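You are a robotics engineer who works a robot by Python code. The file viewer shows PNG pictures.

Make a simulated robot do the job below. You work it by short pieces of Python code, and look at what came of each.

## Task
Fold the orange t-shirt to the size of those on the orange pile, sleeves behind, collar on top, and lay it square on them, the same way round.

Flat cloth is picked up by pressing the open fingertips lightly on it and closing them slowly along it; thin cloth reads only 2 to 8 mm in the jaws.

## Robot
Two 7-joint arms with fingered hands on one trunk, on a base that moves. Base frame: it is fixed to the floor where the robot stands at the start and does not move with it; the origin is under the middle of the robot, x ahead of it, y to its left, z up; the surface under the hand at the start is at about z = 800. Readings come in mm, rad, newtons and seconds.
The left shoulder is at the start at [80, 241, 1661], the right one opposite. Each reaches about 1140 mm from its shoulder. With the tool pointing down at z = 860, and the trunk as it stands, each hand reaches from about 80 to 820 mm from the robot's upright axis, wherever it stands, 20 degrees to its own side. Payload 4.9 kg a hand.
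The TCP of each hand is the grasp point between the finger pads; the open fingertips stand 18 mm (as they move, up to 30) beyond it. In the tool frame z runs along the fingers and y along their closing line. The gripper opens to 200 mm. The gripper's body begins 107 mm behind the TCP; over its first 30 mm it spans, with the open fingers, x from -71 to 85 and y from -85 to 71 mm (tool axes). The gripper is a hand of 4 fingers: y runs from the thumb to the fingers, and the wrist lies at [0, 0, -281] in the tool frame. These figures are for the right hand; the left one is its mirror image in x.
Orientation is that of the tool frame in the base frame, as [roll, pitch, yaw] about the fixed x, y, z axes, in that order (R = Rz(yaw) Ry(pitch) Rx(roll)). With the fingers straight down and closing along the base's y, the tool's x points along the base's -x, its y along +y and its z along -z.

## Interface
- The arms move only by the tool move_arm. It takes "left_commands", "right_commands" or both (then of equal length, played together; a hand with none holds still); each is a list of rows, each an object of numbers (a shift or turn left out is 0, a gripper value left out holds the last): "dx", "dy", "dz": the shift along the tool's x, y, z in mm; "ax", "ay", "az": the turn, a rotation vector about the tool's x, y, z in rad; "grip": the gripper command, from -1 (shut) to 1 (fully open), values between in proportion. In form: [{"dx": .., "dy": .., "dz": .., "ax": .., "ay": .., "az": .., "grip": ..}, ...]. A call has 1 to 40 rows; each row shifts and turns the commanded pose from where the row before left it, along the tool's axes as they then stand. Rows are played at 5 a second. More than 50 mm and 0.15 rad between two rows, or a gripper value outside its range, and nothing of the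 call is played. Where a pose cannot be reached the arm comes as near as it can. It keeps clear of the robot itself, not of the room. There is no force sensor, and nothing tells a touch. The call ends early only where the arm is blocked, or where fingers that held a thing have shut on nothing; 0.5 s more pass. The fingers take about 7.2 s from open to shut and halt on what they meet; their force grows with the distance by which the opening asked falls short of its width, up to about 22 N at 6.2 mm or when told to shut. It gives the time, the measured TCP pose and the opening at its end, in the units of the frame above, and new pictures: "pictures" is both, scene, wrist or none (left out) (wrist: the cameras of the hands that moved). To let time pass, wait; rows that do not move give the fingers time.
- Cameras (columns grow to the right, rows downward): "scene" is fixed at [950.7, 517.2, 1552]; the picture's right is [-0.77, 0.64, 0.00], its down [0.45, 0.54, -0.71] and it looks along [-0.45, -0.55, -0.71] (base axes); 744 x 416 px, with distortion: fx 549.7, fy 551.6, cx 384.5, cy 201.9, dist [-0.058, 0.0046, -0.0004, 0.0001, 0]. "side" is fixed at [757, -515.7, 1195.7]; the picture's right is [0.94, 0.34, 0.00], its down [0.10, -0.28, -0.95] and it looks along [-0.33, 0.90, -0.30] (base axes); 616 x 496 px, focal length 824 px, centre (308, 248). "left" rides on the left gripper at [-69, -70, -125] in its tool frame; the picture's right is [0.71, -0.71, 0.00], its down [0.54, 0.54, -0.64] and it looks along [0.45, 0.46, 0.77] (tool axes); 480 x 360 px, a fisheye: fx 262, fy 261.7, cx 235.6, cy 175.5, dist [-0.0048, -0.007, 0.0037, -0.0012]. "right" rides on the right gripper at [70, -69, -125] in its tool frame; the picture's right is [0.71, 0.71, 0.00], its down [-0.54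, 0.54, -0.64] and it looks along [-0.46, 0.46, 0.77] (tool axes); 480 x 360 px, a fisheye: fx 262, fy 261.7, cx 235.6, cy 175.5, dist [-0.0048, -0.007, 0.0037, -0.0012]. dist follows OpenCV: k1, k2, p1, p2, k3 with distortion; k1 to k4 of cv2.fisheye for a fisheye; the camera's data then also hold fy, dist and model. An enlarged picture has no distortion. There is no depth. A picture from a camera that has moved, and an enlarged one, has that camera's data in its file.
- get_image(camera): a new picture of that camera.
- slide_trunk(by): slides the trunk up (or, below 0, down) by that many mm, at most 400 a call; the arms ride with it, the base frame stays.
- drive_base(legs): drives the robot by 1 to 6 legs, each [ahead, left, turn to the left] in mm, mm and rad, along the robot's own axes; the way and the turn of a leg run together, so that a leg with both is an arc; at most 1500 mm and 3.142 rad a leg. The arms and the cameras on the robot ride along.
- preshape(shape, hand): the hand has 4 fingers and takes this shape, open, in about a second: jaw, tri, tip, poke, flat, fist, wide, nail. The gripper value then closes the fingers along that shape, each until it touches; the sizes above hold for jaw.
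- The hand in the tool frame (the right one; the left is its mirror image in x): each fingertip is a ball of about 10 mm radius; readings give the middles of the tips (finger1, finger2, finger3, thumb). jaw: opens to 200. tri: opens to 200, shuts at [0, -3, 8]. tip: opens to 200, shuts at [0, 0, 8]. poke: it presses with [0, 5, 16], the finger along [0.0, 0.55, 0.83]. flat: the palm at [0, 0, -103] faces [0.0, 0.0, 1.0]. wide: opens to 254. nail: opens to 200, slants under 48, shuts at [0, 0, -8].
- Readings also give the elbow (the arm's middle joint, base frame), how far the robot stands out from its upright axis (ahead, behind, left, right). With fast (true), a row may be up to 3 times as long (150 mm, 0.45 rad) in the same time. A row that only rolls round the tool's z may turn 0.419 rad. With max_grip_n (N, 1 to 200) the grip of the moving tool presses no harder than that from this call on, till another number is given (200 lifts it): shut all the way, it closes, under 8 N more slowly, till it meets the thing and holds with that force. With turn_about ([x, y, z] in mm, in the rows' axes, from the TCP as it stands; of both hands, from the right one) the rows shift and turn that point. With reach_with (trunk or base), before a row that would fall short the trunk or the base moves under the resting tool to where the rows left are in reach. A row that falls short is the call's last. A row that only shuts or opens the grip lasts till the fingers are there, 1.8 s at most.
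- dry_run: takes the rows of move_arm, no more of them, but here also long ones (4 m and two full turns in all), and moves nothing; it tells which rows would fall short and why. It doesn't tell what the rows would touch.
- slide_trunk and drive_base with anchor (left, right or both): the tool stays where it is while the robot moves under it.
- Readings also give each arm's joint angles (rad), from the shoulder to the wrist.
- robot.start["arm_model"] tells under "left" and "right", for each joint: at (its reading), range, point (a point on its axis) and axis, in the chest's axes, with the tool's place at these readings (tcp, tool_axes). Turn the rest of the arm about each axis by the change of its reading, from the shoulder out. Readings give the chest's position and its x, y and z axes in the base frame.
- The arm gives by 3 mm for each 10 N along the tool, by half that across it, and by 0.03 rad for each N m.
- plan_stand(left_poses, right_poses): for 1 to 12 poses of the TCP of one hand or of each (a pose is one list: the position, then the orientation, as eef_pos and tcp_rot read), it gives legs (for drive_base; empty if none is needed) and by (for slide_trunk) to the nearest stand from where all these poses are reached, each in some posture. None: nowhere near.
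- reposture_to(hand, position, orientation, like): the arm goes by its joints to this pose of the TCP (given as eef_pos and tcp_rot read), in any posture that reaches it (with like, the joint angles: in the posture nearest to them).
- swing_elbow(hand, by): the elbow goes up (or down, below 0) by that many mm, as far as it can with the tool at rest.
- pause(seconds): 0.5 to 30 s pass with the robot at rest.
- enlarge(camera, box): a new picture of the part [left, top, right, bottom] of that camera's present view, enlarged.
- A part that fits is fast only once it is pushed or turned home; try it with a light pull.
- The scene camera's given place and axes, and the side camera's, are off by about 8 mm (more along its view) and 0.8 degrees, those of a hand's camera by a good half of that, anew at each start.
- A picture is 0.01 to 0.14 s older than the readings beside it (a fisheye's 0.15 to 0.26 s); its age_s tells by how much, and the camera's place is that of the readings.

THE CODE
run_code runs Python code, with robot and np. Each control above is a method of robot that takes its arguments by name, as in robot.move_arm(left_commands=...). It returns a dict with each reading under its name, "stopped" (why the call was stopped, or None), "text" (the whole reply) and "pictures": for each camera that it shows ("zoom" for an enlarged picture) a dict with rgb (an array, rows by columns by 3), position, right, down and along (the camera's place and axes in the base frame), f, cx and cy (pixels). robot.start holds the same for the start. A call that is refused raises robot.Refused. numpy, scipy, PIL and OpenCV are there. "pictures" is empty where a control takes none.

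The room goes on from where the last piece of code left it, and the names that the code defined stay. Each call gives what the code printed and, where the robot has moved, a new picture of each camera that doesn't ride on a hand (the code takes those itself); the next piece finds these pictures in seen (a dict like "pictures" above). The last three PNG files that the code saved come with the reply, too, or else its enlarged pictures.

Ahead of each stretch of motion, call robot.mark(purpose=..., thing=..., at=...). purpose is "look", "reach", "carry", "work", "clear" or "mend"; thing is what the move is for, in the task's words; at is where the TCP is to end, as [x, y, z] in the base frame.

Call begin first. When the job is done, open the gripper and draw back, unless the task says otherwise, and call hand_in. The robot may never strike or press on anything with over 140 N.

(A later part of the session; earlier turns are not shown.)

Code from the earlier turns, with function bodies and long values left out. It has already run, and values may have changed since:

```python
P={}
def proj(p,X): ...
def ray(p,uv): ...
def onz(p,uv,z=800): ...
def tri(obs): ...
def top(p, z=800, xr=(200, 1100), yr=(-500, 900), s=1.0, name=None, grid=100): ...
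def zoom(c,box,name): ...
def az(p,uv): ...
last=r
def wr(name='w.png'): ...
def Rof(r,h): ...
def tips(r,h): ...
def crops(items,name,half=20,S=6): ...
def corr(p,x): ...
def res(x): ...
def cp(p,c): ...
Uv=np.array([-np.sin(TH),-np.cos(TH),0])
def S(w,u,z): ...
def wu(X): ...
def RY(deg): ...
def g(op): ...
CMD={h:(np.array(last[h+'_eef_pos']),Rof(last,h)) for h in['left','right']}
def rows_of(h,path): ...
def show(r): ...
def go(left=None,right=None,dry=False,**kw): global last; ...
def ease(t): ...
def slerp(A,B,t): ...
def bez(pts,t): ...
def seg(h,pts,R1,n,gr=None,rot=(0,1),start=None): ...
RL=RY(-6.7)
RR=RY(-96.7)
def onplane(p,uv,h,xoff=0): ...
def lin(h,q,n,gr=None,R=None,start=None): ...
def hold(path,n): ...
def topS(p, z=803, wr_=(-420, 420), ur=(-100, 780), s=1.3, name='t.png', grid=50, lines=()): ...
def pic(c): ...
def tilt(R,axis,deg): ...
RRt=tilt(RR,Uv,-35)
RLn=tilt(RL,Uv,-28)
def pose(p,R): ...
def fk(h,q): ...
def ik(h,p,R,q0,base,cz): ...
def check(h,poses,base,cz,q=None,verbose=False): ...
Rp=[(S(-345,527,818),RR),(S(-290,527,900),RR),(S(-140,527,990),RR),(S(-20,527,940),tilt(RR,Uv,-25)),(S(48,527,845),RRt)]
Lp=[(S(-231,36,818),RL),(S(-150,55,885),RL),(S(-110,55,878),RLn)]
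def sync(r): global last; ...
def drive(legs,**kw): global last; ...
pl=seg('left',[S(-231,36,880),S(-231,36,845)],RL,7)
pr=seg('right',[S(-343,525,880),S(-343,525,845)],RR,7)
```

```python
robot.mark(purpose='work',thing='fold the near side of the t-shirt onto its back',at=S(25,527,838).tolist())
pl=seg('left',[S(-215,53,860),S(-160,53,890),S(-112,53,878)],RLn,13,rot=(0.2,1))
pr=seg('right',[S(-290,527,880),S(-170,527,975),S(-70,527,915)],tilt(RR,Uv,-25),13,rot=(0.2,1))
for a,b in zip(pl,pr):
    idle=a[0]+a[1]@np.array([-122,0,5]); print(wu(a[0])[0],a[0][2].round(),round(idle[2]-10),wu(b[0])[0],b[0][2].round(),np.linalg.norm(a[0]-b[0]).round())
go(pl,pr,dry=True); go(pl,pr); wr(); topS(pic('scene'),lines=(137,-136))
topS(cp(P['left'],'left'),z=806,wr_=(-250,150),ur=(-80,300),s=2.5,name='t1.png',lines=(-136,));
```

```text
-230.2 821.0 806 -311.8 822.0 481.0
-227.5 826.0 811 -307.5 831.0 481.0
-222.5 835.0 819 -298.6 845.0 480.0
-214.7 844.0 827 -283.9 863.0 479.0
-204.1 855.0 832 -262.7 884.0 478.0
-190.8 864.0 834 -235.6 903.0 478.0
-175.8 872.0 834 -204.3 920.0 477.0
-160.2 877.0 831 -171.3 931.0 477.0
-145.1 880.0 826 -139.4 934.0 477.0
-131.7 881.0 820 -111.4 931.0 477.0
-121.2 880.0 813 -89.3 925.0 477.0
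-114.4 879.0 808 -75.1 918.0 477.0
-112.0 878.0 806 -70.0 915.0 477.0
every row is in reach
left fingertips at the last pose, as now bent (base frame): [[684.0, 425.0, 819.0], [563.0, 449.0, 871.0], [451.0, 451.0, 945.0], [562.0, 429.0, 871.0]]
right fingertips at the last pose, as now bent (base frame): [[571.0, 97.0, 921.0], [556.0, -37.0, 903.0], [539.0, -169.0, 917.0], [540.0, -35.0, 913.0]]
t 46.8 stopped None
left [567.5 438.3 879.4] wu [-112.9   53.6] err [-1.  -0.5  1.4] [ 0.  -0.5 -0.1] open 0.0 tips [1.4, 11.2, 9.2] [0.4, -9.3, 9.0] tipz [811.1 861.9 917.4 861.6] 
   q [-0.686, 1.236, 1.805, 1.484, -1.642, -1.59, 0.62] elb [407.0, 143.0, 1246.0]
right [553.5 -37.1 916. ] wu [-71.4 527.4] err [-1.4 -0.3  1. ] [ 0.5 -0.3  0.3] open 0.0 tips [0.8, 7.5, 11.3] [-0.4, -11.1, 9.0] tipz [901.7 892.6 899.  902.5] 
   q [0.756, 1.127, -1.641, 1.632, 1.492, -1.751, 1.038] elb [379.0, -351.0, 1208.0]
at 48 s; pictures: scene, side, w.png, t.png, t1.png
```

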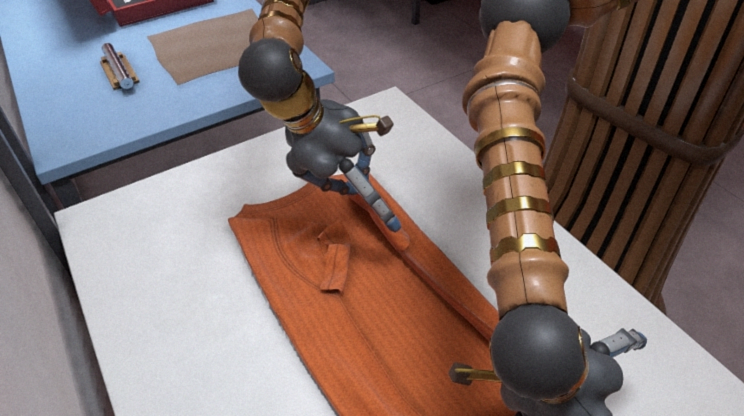

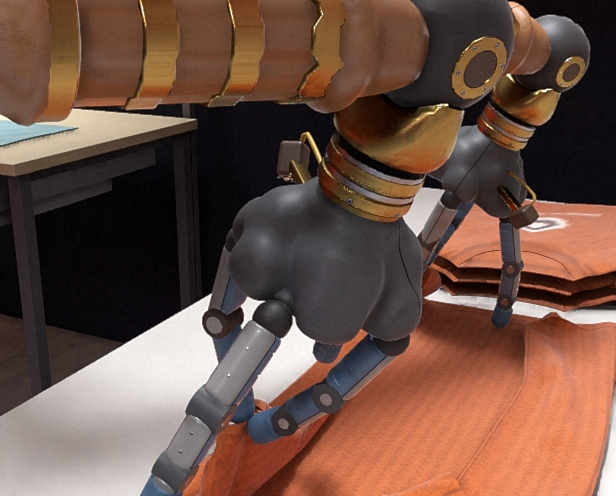

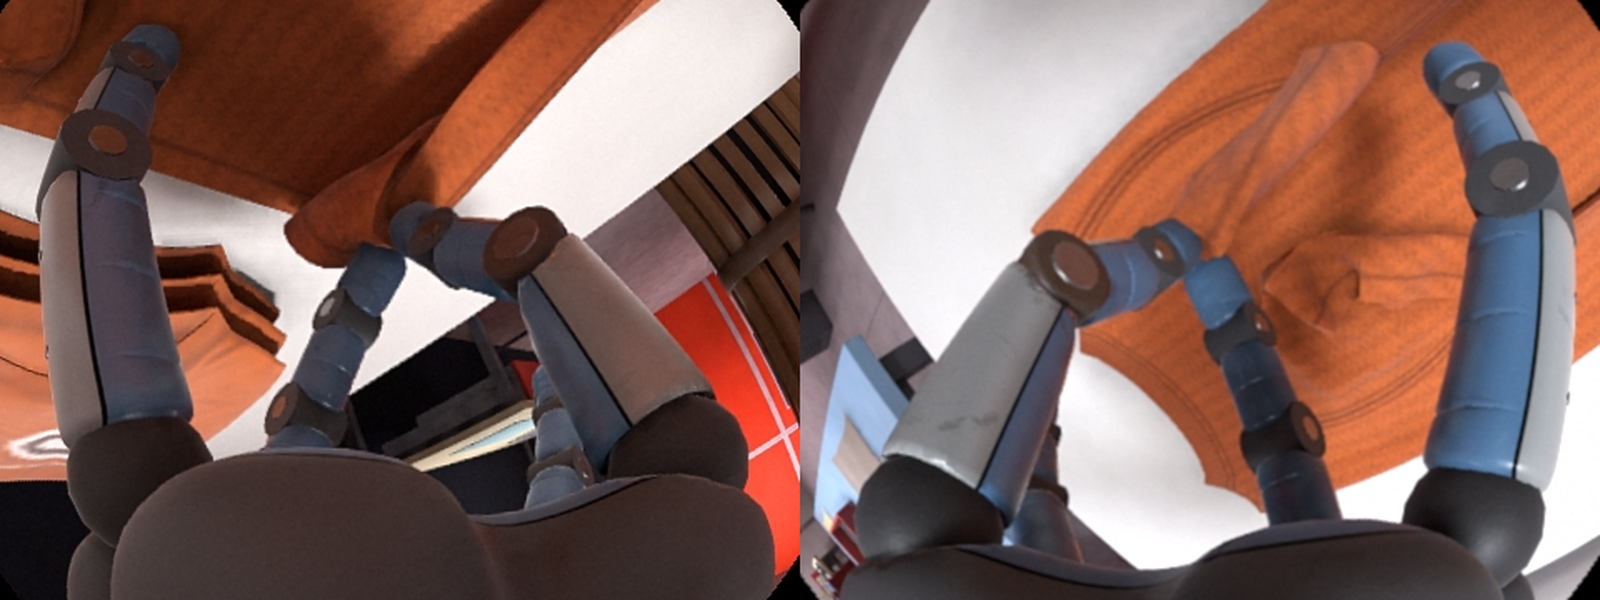

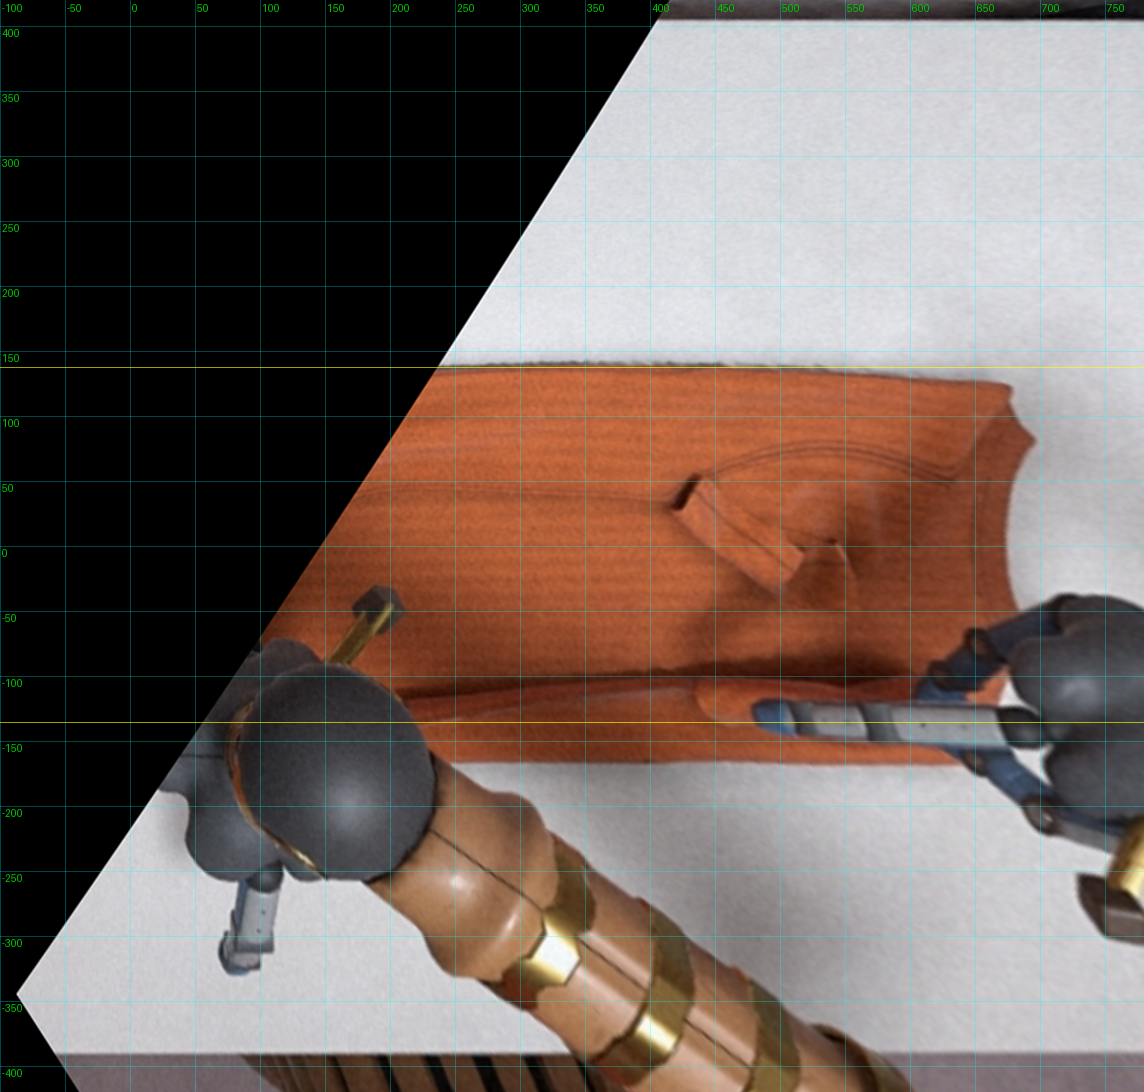

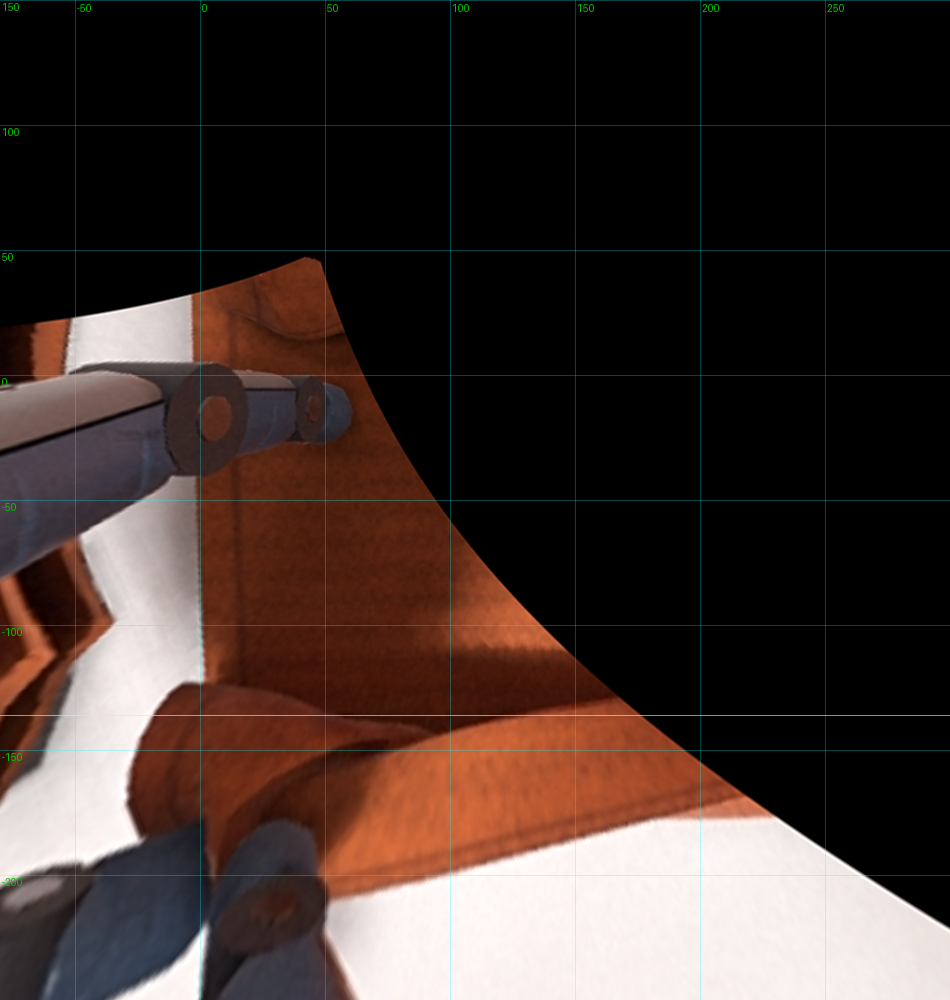

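```python
pl=seg('left',[S(-100,58,878)],RLn,8)
pr=seg('right',[S(-15,525,885),S(30,522,843)],RRt,8)
go(pl,pr,dry=True); go(pl,pr); wr(); topS(pic('scene'),z=808,lines=(137,-136))
B=zoom('side',[300,230,616,430],'z2.png')
```

```text
every row is in reach
left fingertips at the last pose, as now bent (base frame): [[677.0, 420.0, 820.0], [575.0, 443.0, 871.0], [473.0, 443.0, 927.0], [573.0, 423.0, 871.0]]
right fingertips at the last pose, as now bent (base frame): [[663.0, 72.0, 840.0], [654.0, -43.0, 831.0], [637.0, -156.0, 838.0], [639.0, -41.0, 843.0]]
t 49.8 stopped None
left [578.3 431.3 878.8] wu [-101.4   59.3] err [-1.5 -1.2  0.8] [ 0.1 -0.4 -0.1] open 0.0 tips [1.4, 11.2, 9.2] [0.4, -9.3, 9.0] tipz [810.3 861.3 917.  861. ] 
   q [-0.677, 1.243, 1.806, 1.445, -1.653, -1.588, 0.651] elb [410.0, 145.0, 1251.0]
right [653.7 -42.4 844.4] wu [ 28.8 521. ] err [-1.1  1.1  1.4] [ 0.1 -0.4  0.3] open 0.0 tips [0.8, 7.5, 11.3] [-0.4, -11.1, 9.0] tipz [829.9 820.8 828.6 833.3] 
   q [0.393, 1.126, -1.573, 0.859, 1.574, -1.773, 0.614] elb [447.0, -221.0, 1211.0]
z2.png (496, 616, 3) {'position': array([ 757. , -515.7, 1195.7]), 'right': array([0.94 , 0.342, 0.   ]), 'down': array([ 0.104, -0.284, -0.953]), 'along': array([-0.326,  0.896, -0.302]), 'f': np.float64(1606.8), 'cx': np.float64(15.6), 'cy': np.float64(88.2), 'age_s': np.float64(0.104)}
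at 50 s; pictures: scene, side, w.png, t.png, z2.png
```

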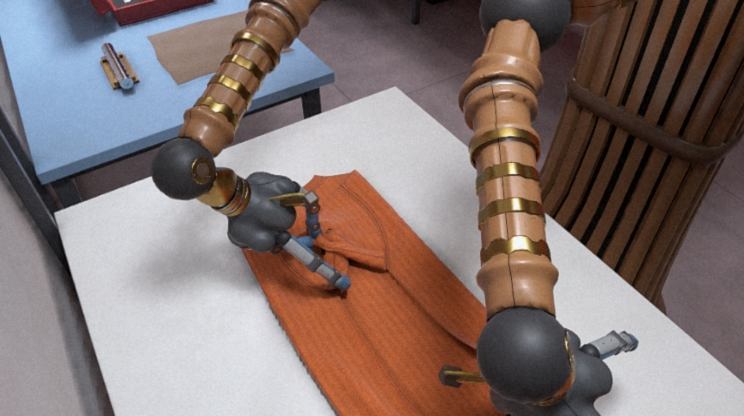

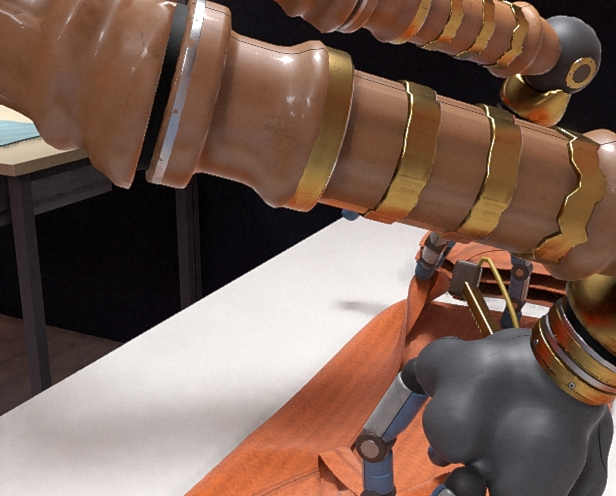

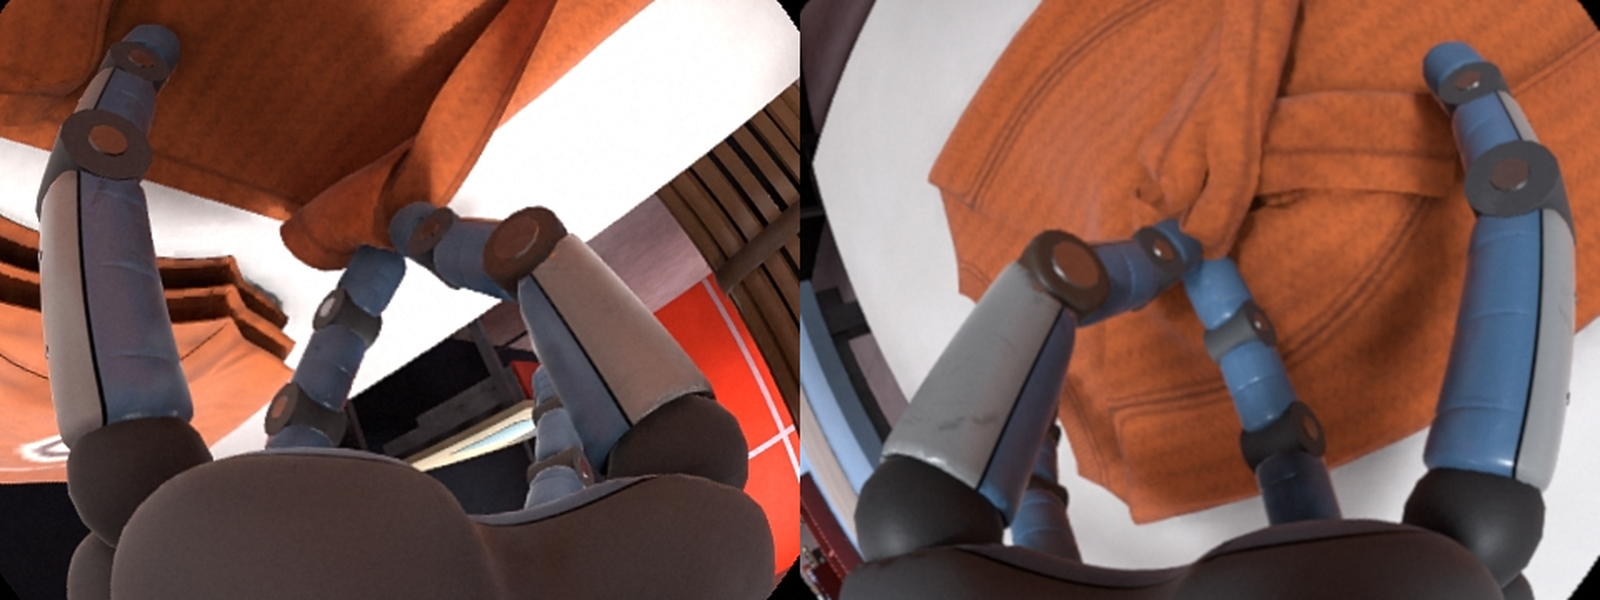

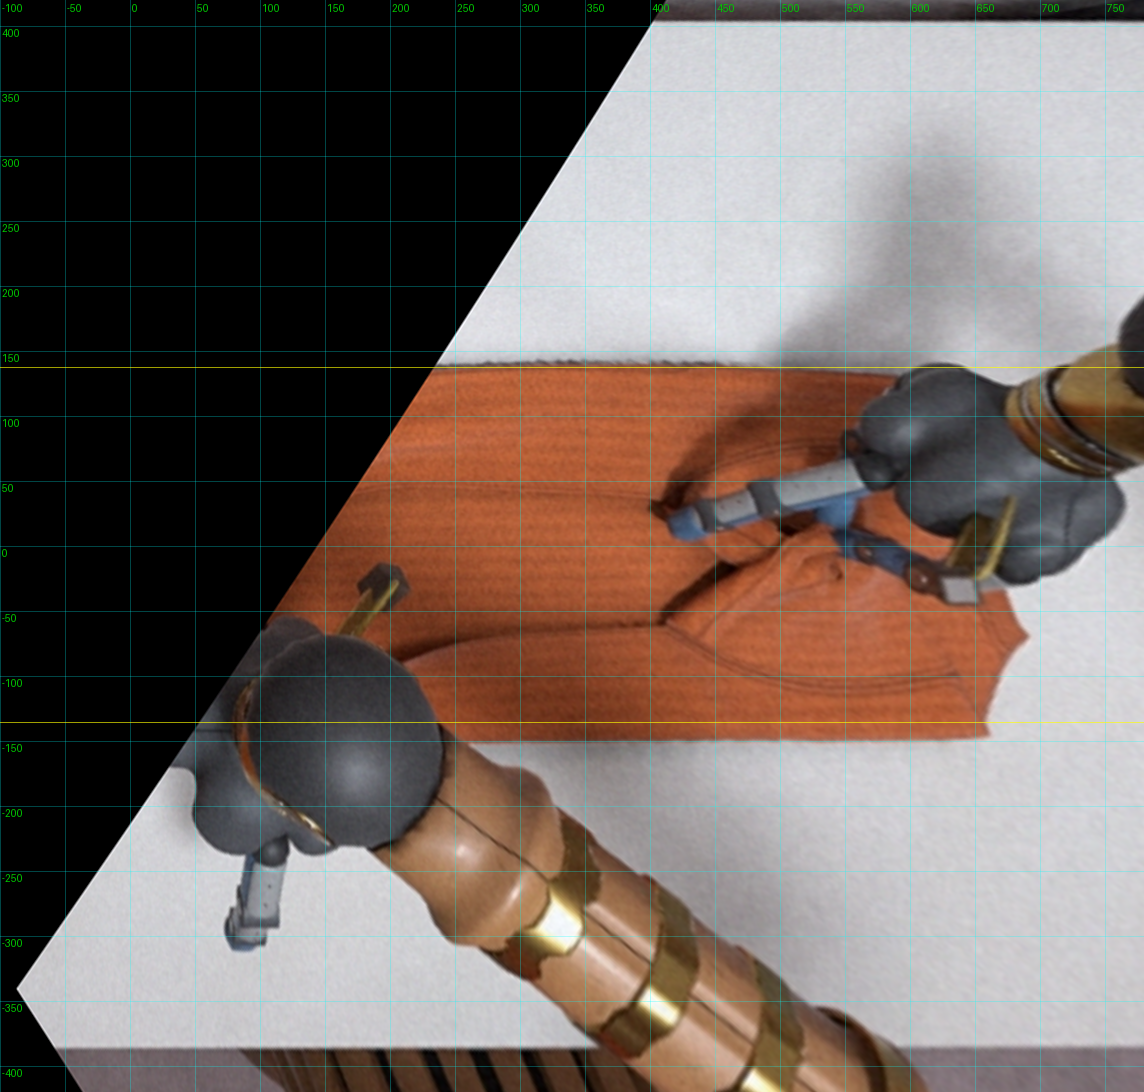

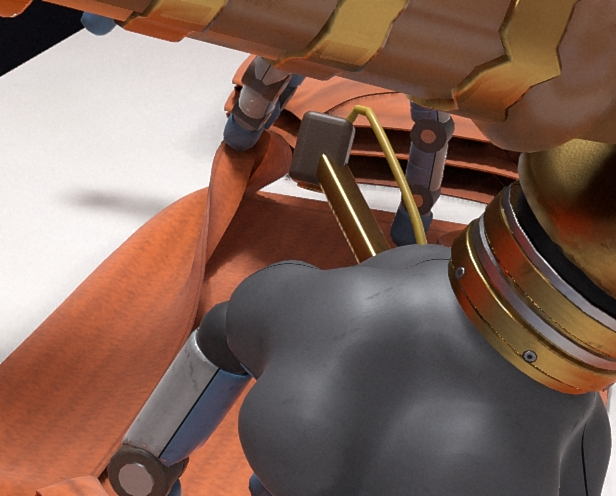

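```python
topS(pic('side'),z=806,wr_=(-300,100),ur=(-80,500),s=2,name='t1.png',lines=(-136,))
topS(cp(P['left'],'left'),z=808,wr_=(-250,150),ur=(-80,300),s=2.5,name='t2.png',lines=(-136,));
```

```text
at 50 s; pictures: t1.png, t2.png
```

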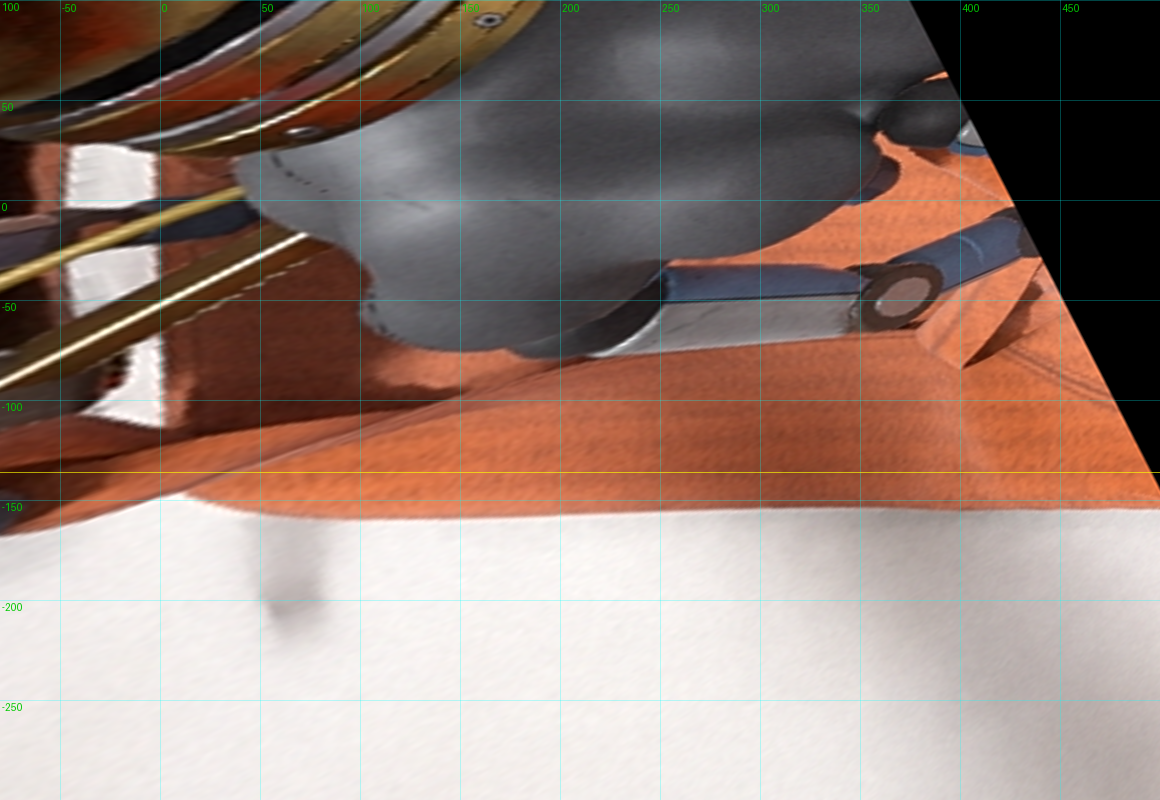

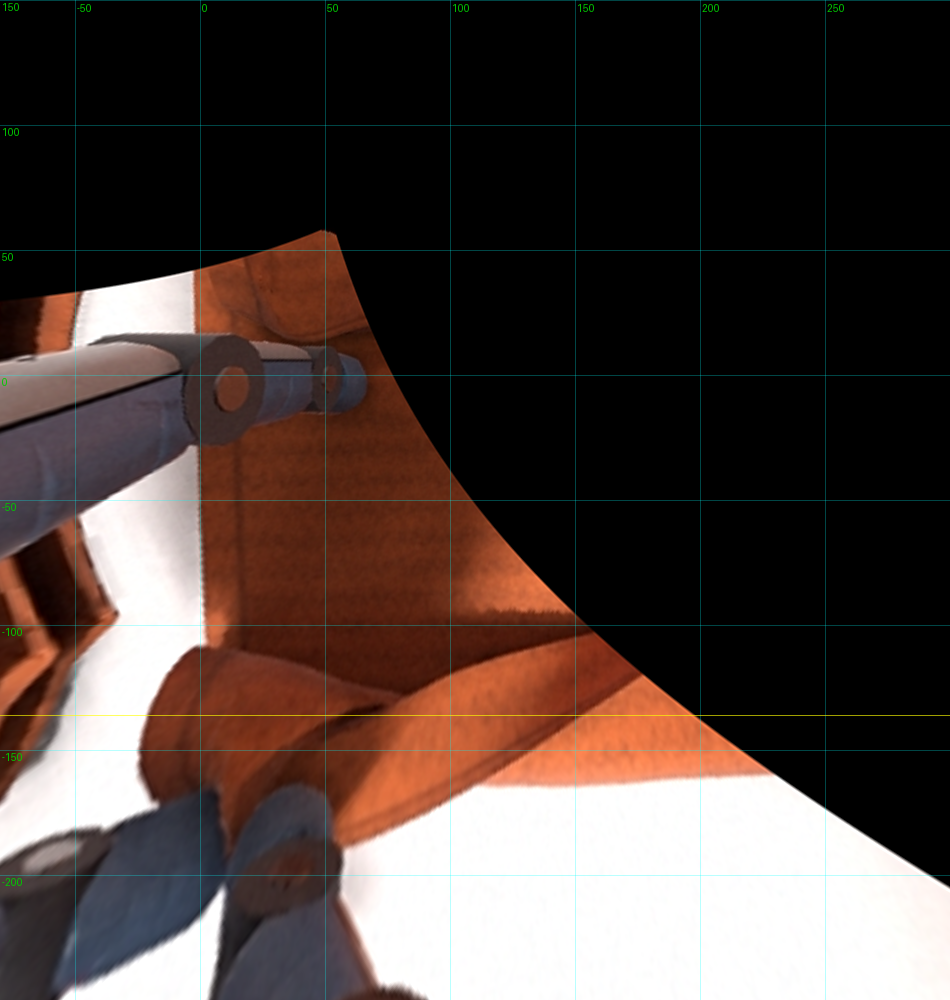

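```python
pl=seg('left',[S(-87,58,884)],RLn,4); pr=seg('right',[S(54,522,841)],RRt,4)
go(pl,pr)
topS(pic('scene'),z=808,lines=(137,-136),name='t0.png')
robot.mark(purpose='clear',thing='near side of the t-shirt',at=S(62,522,845).tolist())
go(lin('left',S(-80,56,886),5,g(25)),lin('right',S(62,522,846),5,g(25))); wr()
topS(pic('scene'),z=808,lines=(137,-136));
```

```text
t 52.2 stopped None
left [591.4 430.5 884.4] wu [-88.3  58.6] err [-1.3 -0.4  0.4] [ 0.1 -0.4 -0.1] open 0.0 tips [1.4, 11.2, 9.2] [0.4, -9.3, 9.0] tipz [815.9 866.9 922.6 866.6] 
   q [-0.658, 1.25, 1.789, 1.407, -1.662, -1.602, 0.674] elb [415.0, 152.0, 1254.0]
right [677.8 -45.6 842.1] wu [ 53.1 521.4] err [-0.8  0.7  1.1] [ 0.3 -0.3  0.3] open 0.0 tips [0.8, 7.5, 11.3] [-0.4, -11.1, 9.0] tipz [827.8 818.5 826.1 831. ] 
   q [0.297, 1.141, -1.546, 0.668, 1.574, -1.777, 0.508] elb [459.0, -184.0, 1218.0]
t 53.5 stopped None
left [598.7 431.3 886.2] wu [-81.1  57. ] err [-1.2 -0.8  0.2] [ 0.1 -0.4 -0.2] open 25.2 tips [0.5, 22.7, 9.1] [0.1, -22.2, 8.2] tipz [819.8 868.4 955.  868.9] 
   q [-0.644, 1.251, 1.78, 1.382, -1.663, -1.609, 0.684] elb [419.0, 156.0, 1255.0]
right [686.1 -46.4 847.1] wu [ 61.4 521.2] err [-0.5  0.9  1.1] [ 0.3 -0.2  0.3] open 25.9 tips [-0.2, 22.6, 7.7] [-0.7, -22.5, 9.6] tipz [848.7 817.9 847.1 842.1] 
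   q [0.265, 1.152, -1.536, 0.607, 1.576, -1.784, 0.476] elb [464.0, -172.0, 1224.0]
at 54 s; pictures: scene, side, t0.png, w.png, t.png
```

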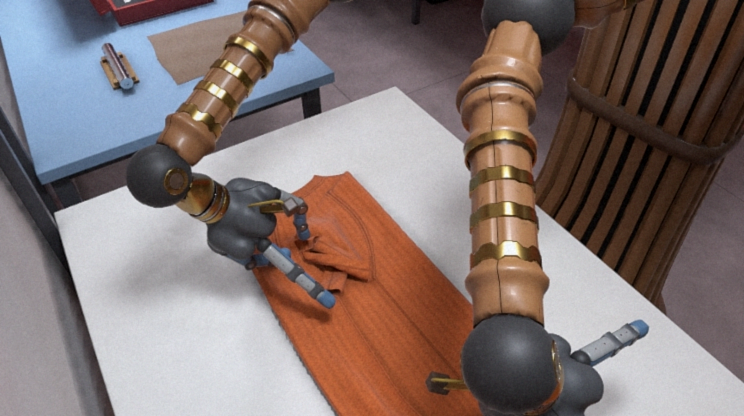

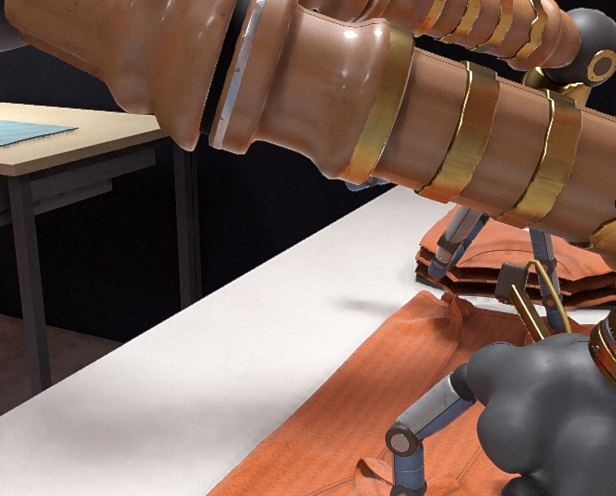

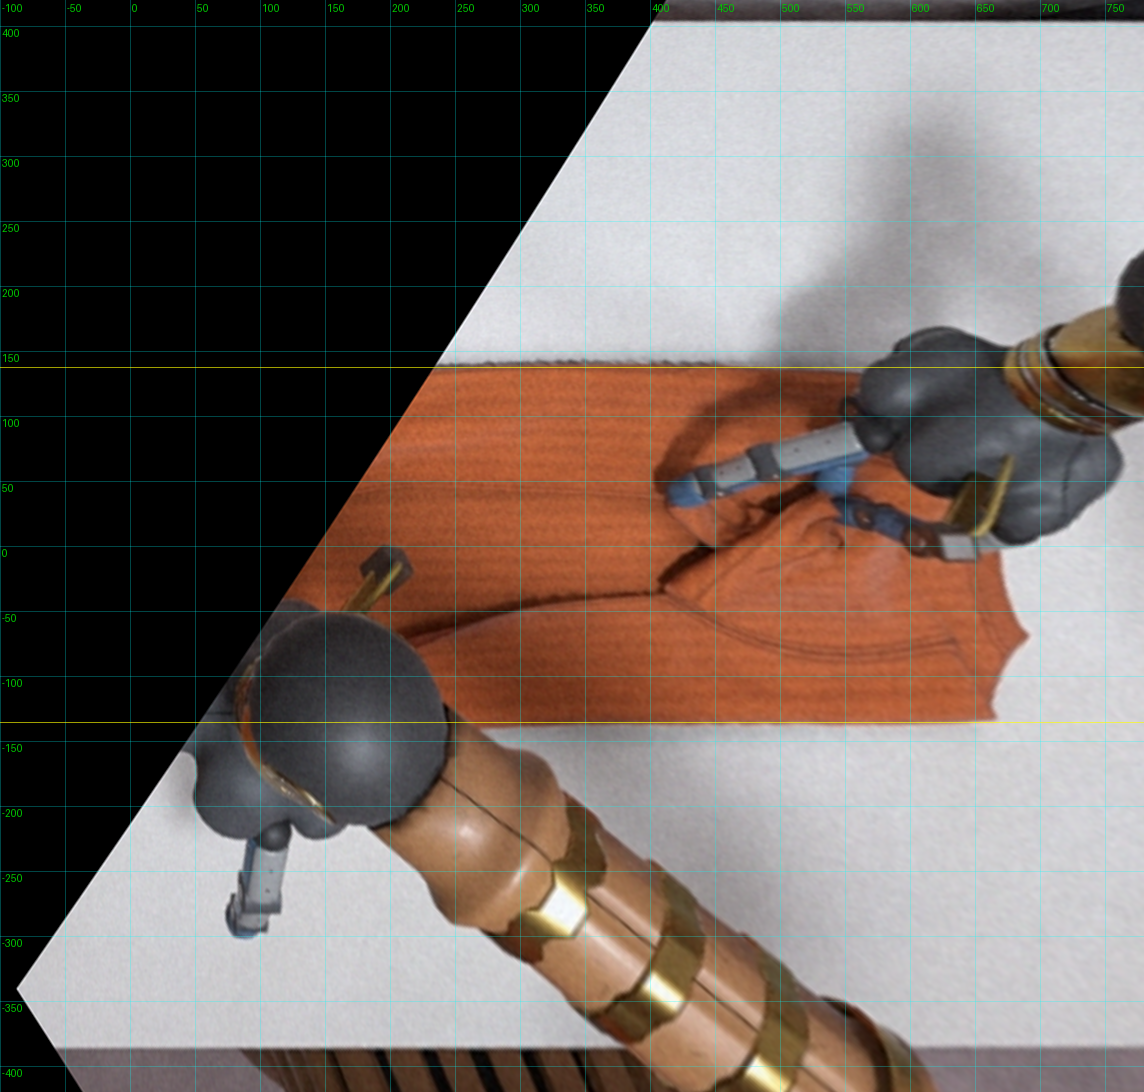

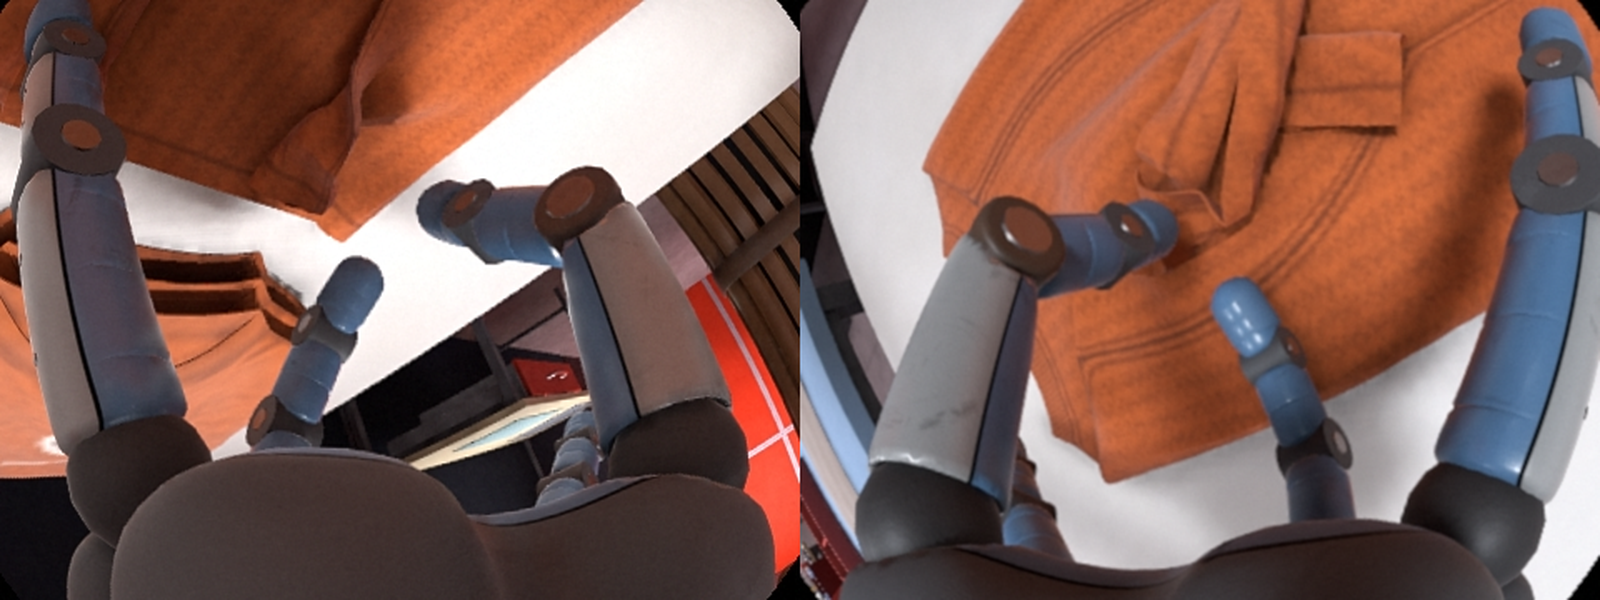

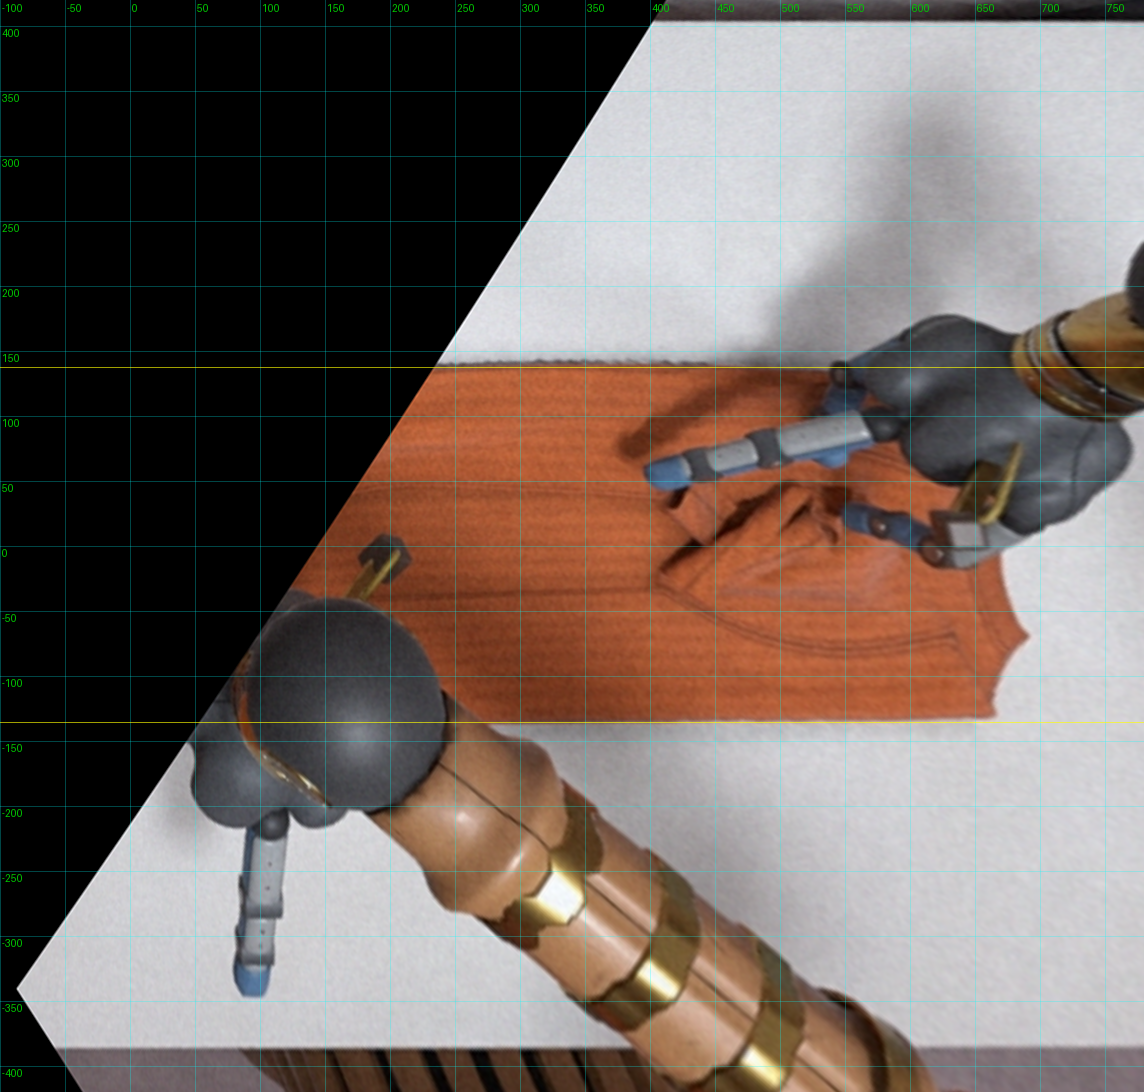

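```python
A=zoom('left',[110,0,290,180],'z1.png')
B=zoom('side',[370,260,520,380],'z2.png')
C=zoom('scene',[260,190,410,310],'z3.png')
topS(cp(A,'left'),z=812,wr_=(-170,10),ur=(-30,170),s=4,name='t1.png',grid=20,lines=(-136,));
```

```text
z1.png (480, 480, 3) {'position': array([708.5, 347.8, 964.3]), 'right': array([-0.708, -0.628,  0.324]), 'down': array([-0.118,  0.556,  0.823]), 'along': array([-0.697,  0.544, -0.467]), 'f': np.float64(529.6), 'cx': np.float64(341.3), 'cy': np.float64(470.0), 'age_s': np.float64(0.224)}
z2.png (496, 616, 3) {'position': array([ 757. , -515.7, 1195.7]), 'right': array([0.94 , 0.342, 0.   ]), 'down': array([ 0.104, -0.284, -0.953]), 'along': array([-0.326,  0.896, -0.302]), 'f': np.float64(3385.0), 'cx': np.float64(-254.6), 'cy': np.float64(-47.7), 'age_s': np.float64(0.054)}
z3.png (417, 744, 3) {'position': array([ 950.7,  517.2, 1552. ]), 'right': array([-0.77 ,  0.637,  0.   ]), 'down': array([ 0.45 ,  0.544, -0.708]), 'along': array([-0.451, -0.545, -0.706]), 'f': np.float64(1905.6), 'cx': np.float64(544.6), 'cy': np.float64(41.2), 'age_s': np.float64(0.09)}
at 54 s; pictures: z2.png, z3.png, t1.png
```

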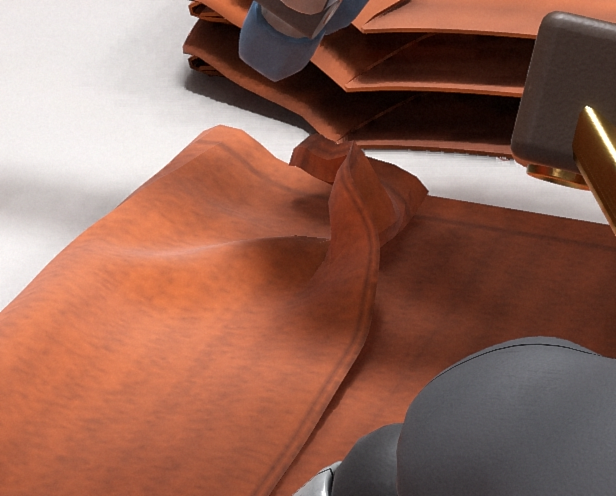

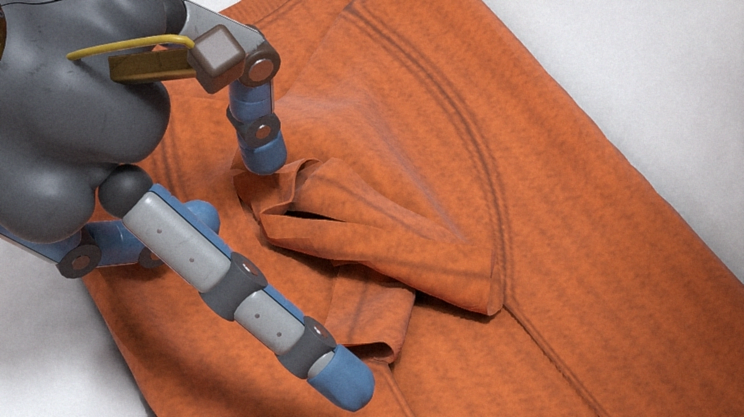

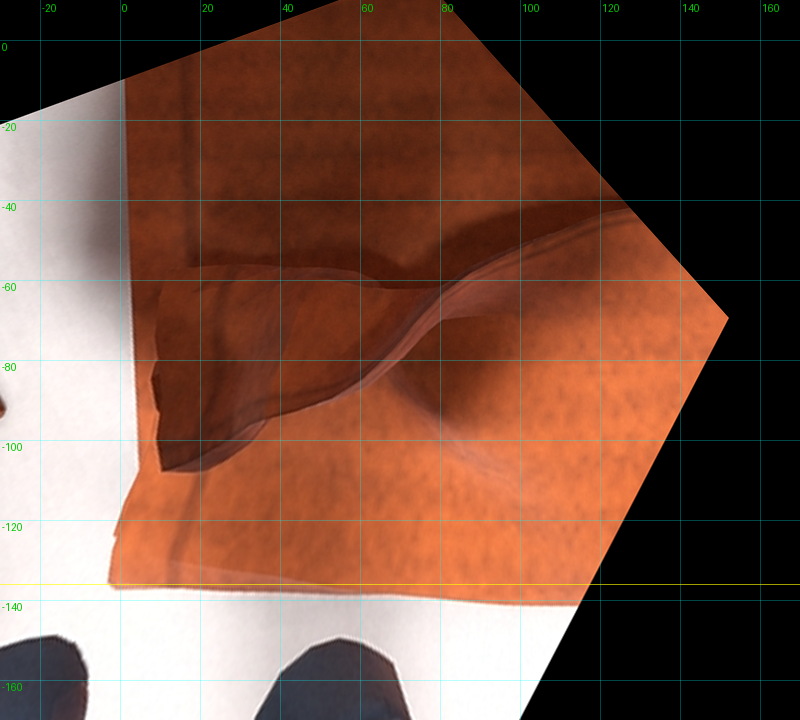

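```python
robot.mark(purpose='work',thing='smooth out the near hem corner and near cuff of the t-shirt',at=S(-12,24,828).tolist())
pl=seg('left',[S(-125,30,890),S(-122,28,834)],RL,7,g(12),rot=(0,0.7))
pl+=seg('left',[S(-85,26,827),S(-12,24,828)],RL,9,g(12),start=pl[-1][:2])
pr=seg('right',[S(30,518,880),S(-22,512,870),S(-18,510,836)],RR,7,g(12),rot=(0,0.8))
pr+=seg('right',[S(30,512,832),S(100,520,831)],RR,9,g(12),start=pr[-1][:2])
go(pl,pr); wr()
B=zoom('side',[370,260,616,420],'z2.png')
C=zoom('scene',[220,160,410,330],'z3.png')
```

```text
Traceback (most recent call last):
  File "code37", line 6, in <module>
    go(pl,pr); wr()
    ~~^^^^^^^
  File "code15", line 27, in go
    r=robot.move_arm(**a,**kw); CMD.update(end); last=r; show(r)
Refused: row 3 steps farther than a row can; nothing moved
at 54 s; pictures: scene, side
```

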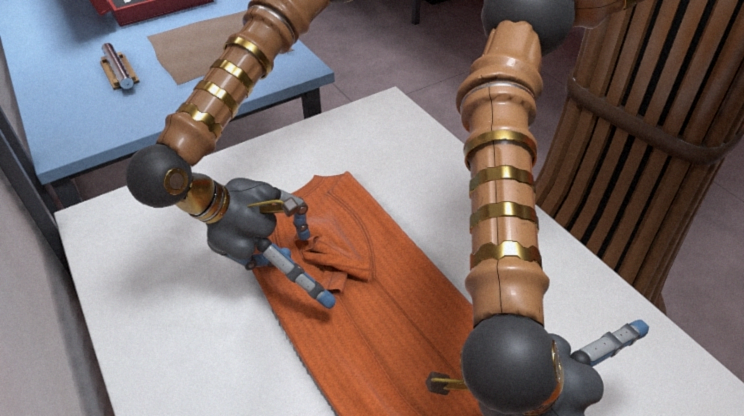

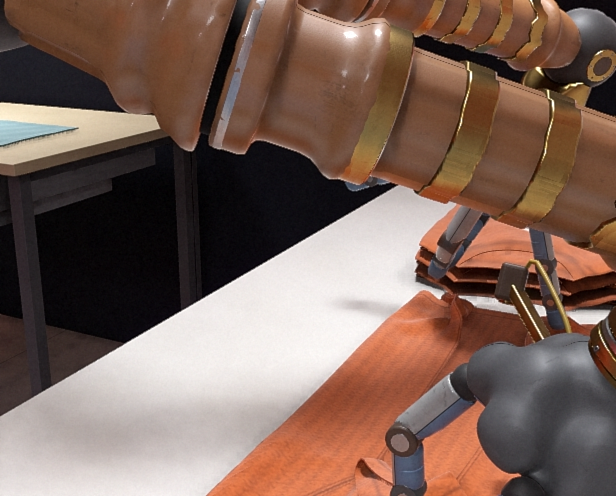

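```python
pl=seg('left',[S(-125,30,890),S(-122,28,834)],RL,9,g(12),rot=(0,0.75))
pl+=seg('left',[S(-85,26,827),S(-12,24,828)],RL,9,g(12),start=pl[-1][:2])
pr=seg('right',[S(30,518,880),S(-22,512,870),S(-18,510,836)],RR,9,g(12),rot=(0,0.85))
pr+=seg('right',[S(30,512,832),S(100,520,831)],RR,9,g(12),start=pr[-1][:2])
go(pl,pr); wr()
B=zoom('side',[370,260,616,420],'z2.png')
C=zoom('scene',[220,160,410,330],'z3.png')
```

```text
t 58.5 stopped None
left [670.  455.8 828.8] wu [-13.2  24.3] err [-1.2 -0.2  0.8] [ 0.3 -0.3  0.1] open 11.9 tips [0.1, 16.0, 8.0] [0.1, -16.0, 9.1] tipz [833.1 810.9 829.4 809.6] 
   q [-0.66, 1.239, 1.873, 1.538, -1.225, -1.264, 0.471] elb [413.0, 152.0, 1247.0]
right [723.6 -48.9 832.9] wu [ 99.  519.3] err [-0.9  0.8  1.9] [ 0.3 -0.2  0.1] open 12.2 tips [-0.4, 15.5, 7.9] [-0.2, -15.5, 8.2] tipz [834.5 815.1 835.5 814.6] 
   q [0.632, 1.138, -1.688, 1.363, 1.162, -1.37, 0.911] elb [408.0, -310.0, 1211.9]
z2.png (496, 616, 3) {'position': array([ 757. , -515.7, 1195.7]), 'right': array([0.94 , 0.342, 0.   ]), 'down': array([ 0.104, -0.284, -0.953]), 'along': array([-0.326,  0.896, -0.302]), 'f': np.float64(2064.0), 'cx': np.float64(-155.3), 'cy': np.float64(17.6), 'age_s': np.float64(0.1)}
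z3.png (417, 744, 3) {'position': array([ 950.7,  517.2, 1552. ]), 'right': array([-0.77 ,  0.637,  0.   ]), 'down': array([ 0.45 ,  0.544, -0.708]), 'along': array([-0.451, -0.545, -0.706]), 'f': np.float64(1341.9), 'cx': np.float64(543.2), 'cy': np.float64(102.4), 'age_s': np.float64(0.075)}
at 60 s; pictures: scene, side, w.png, z2.png, z3.png
```

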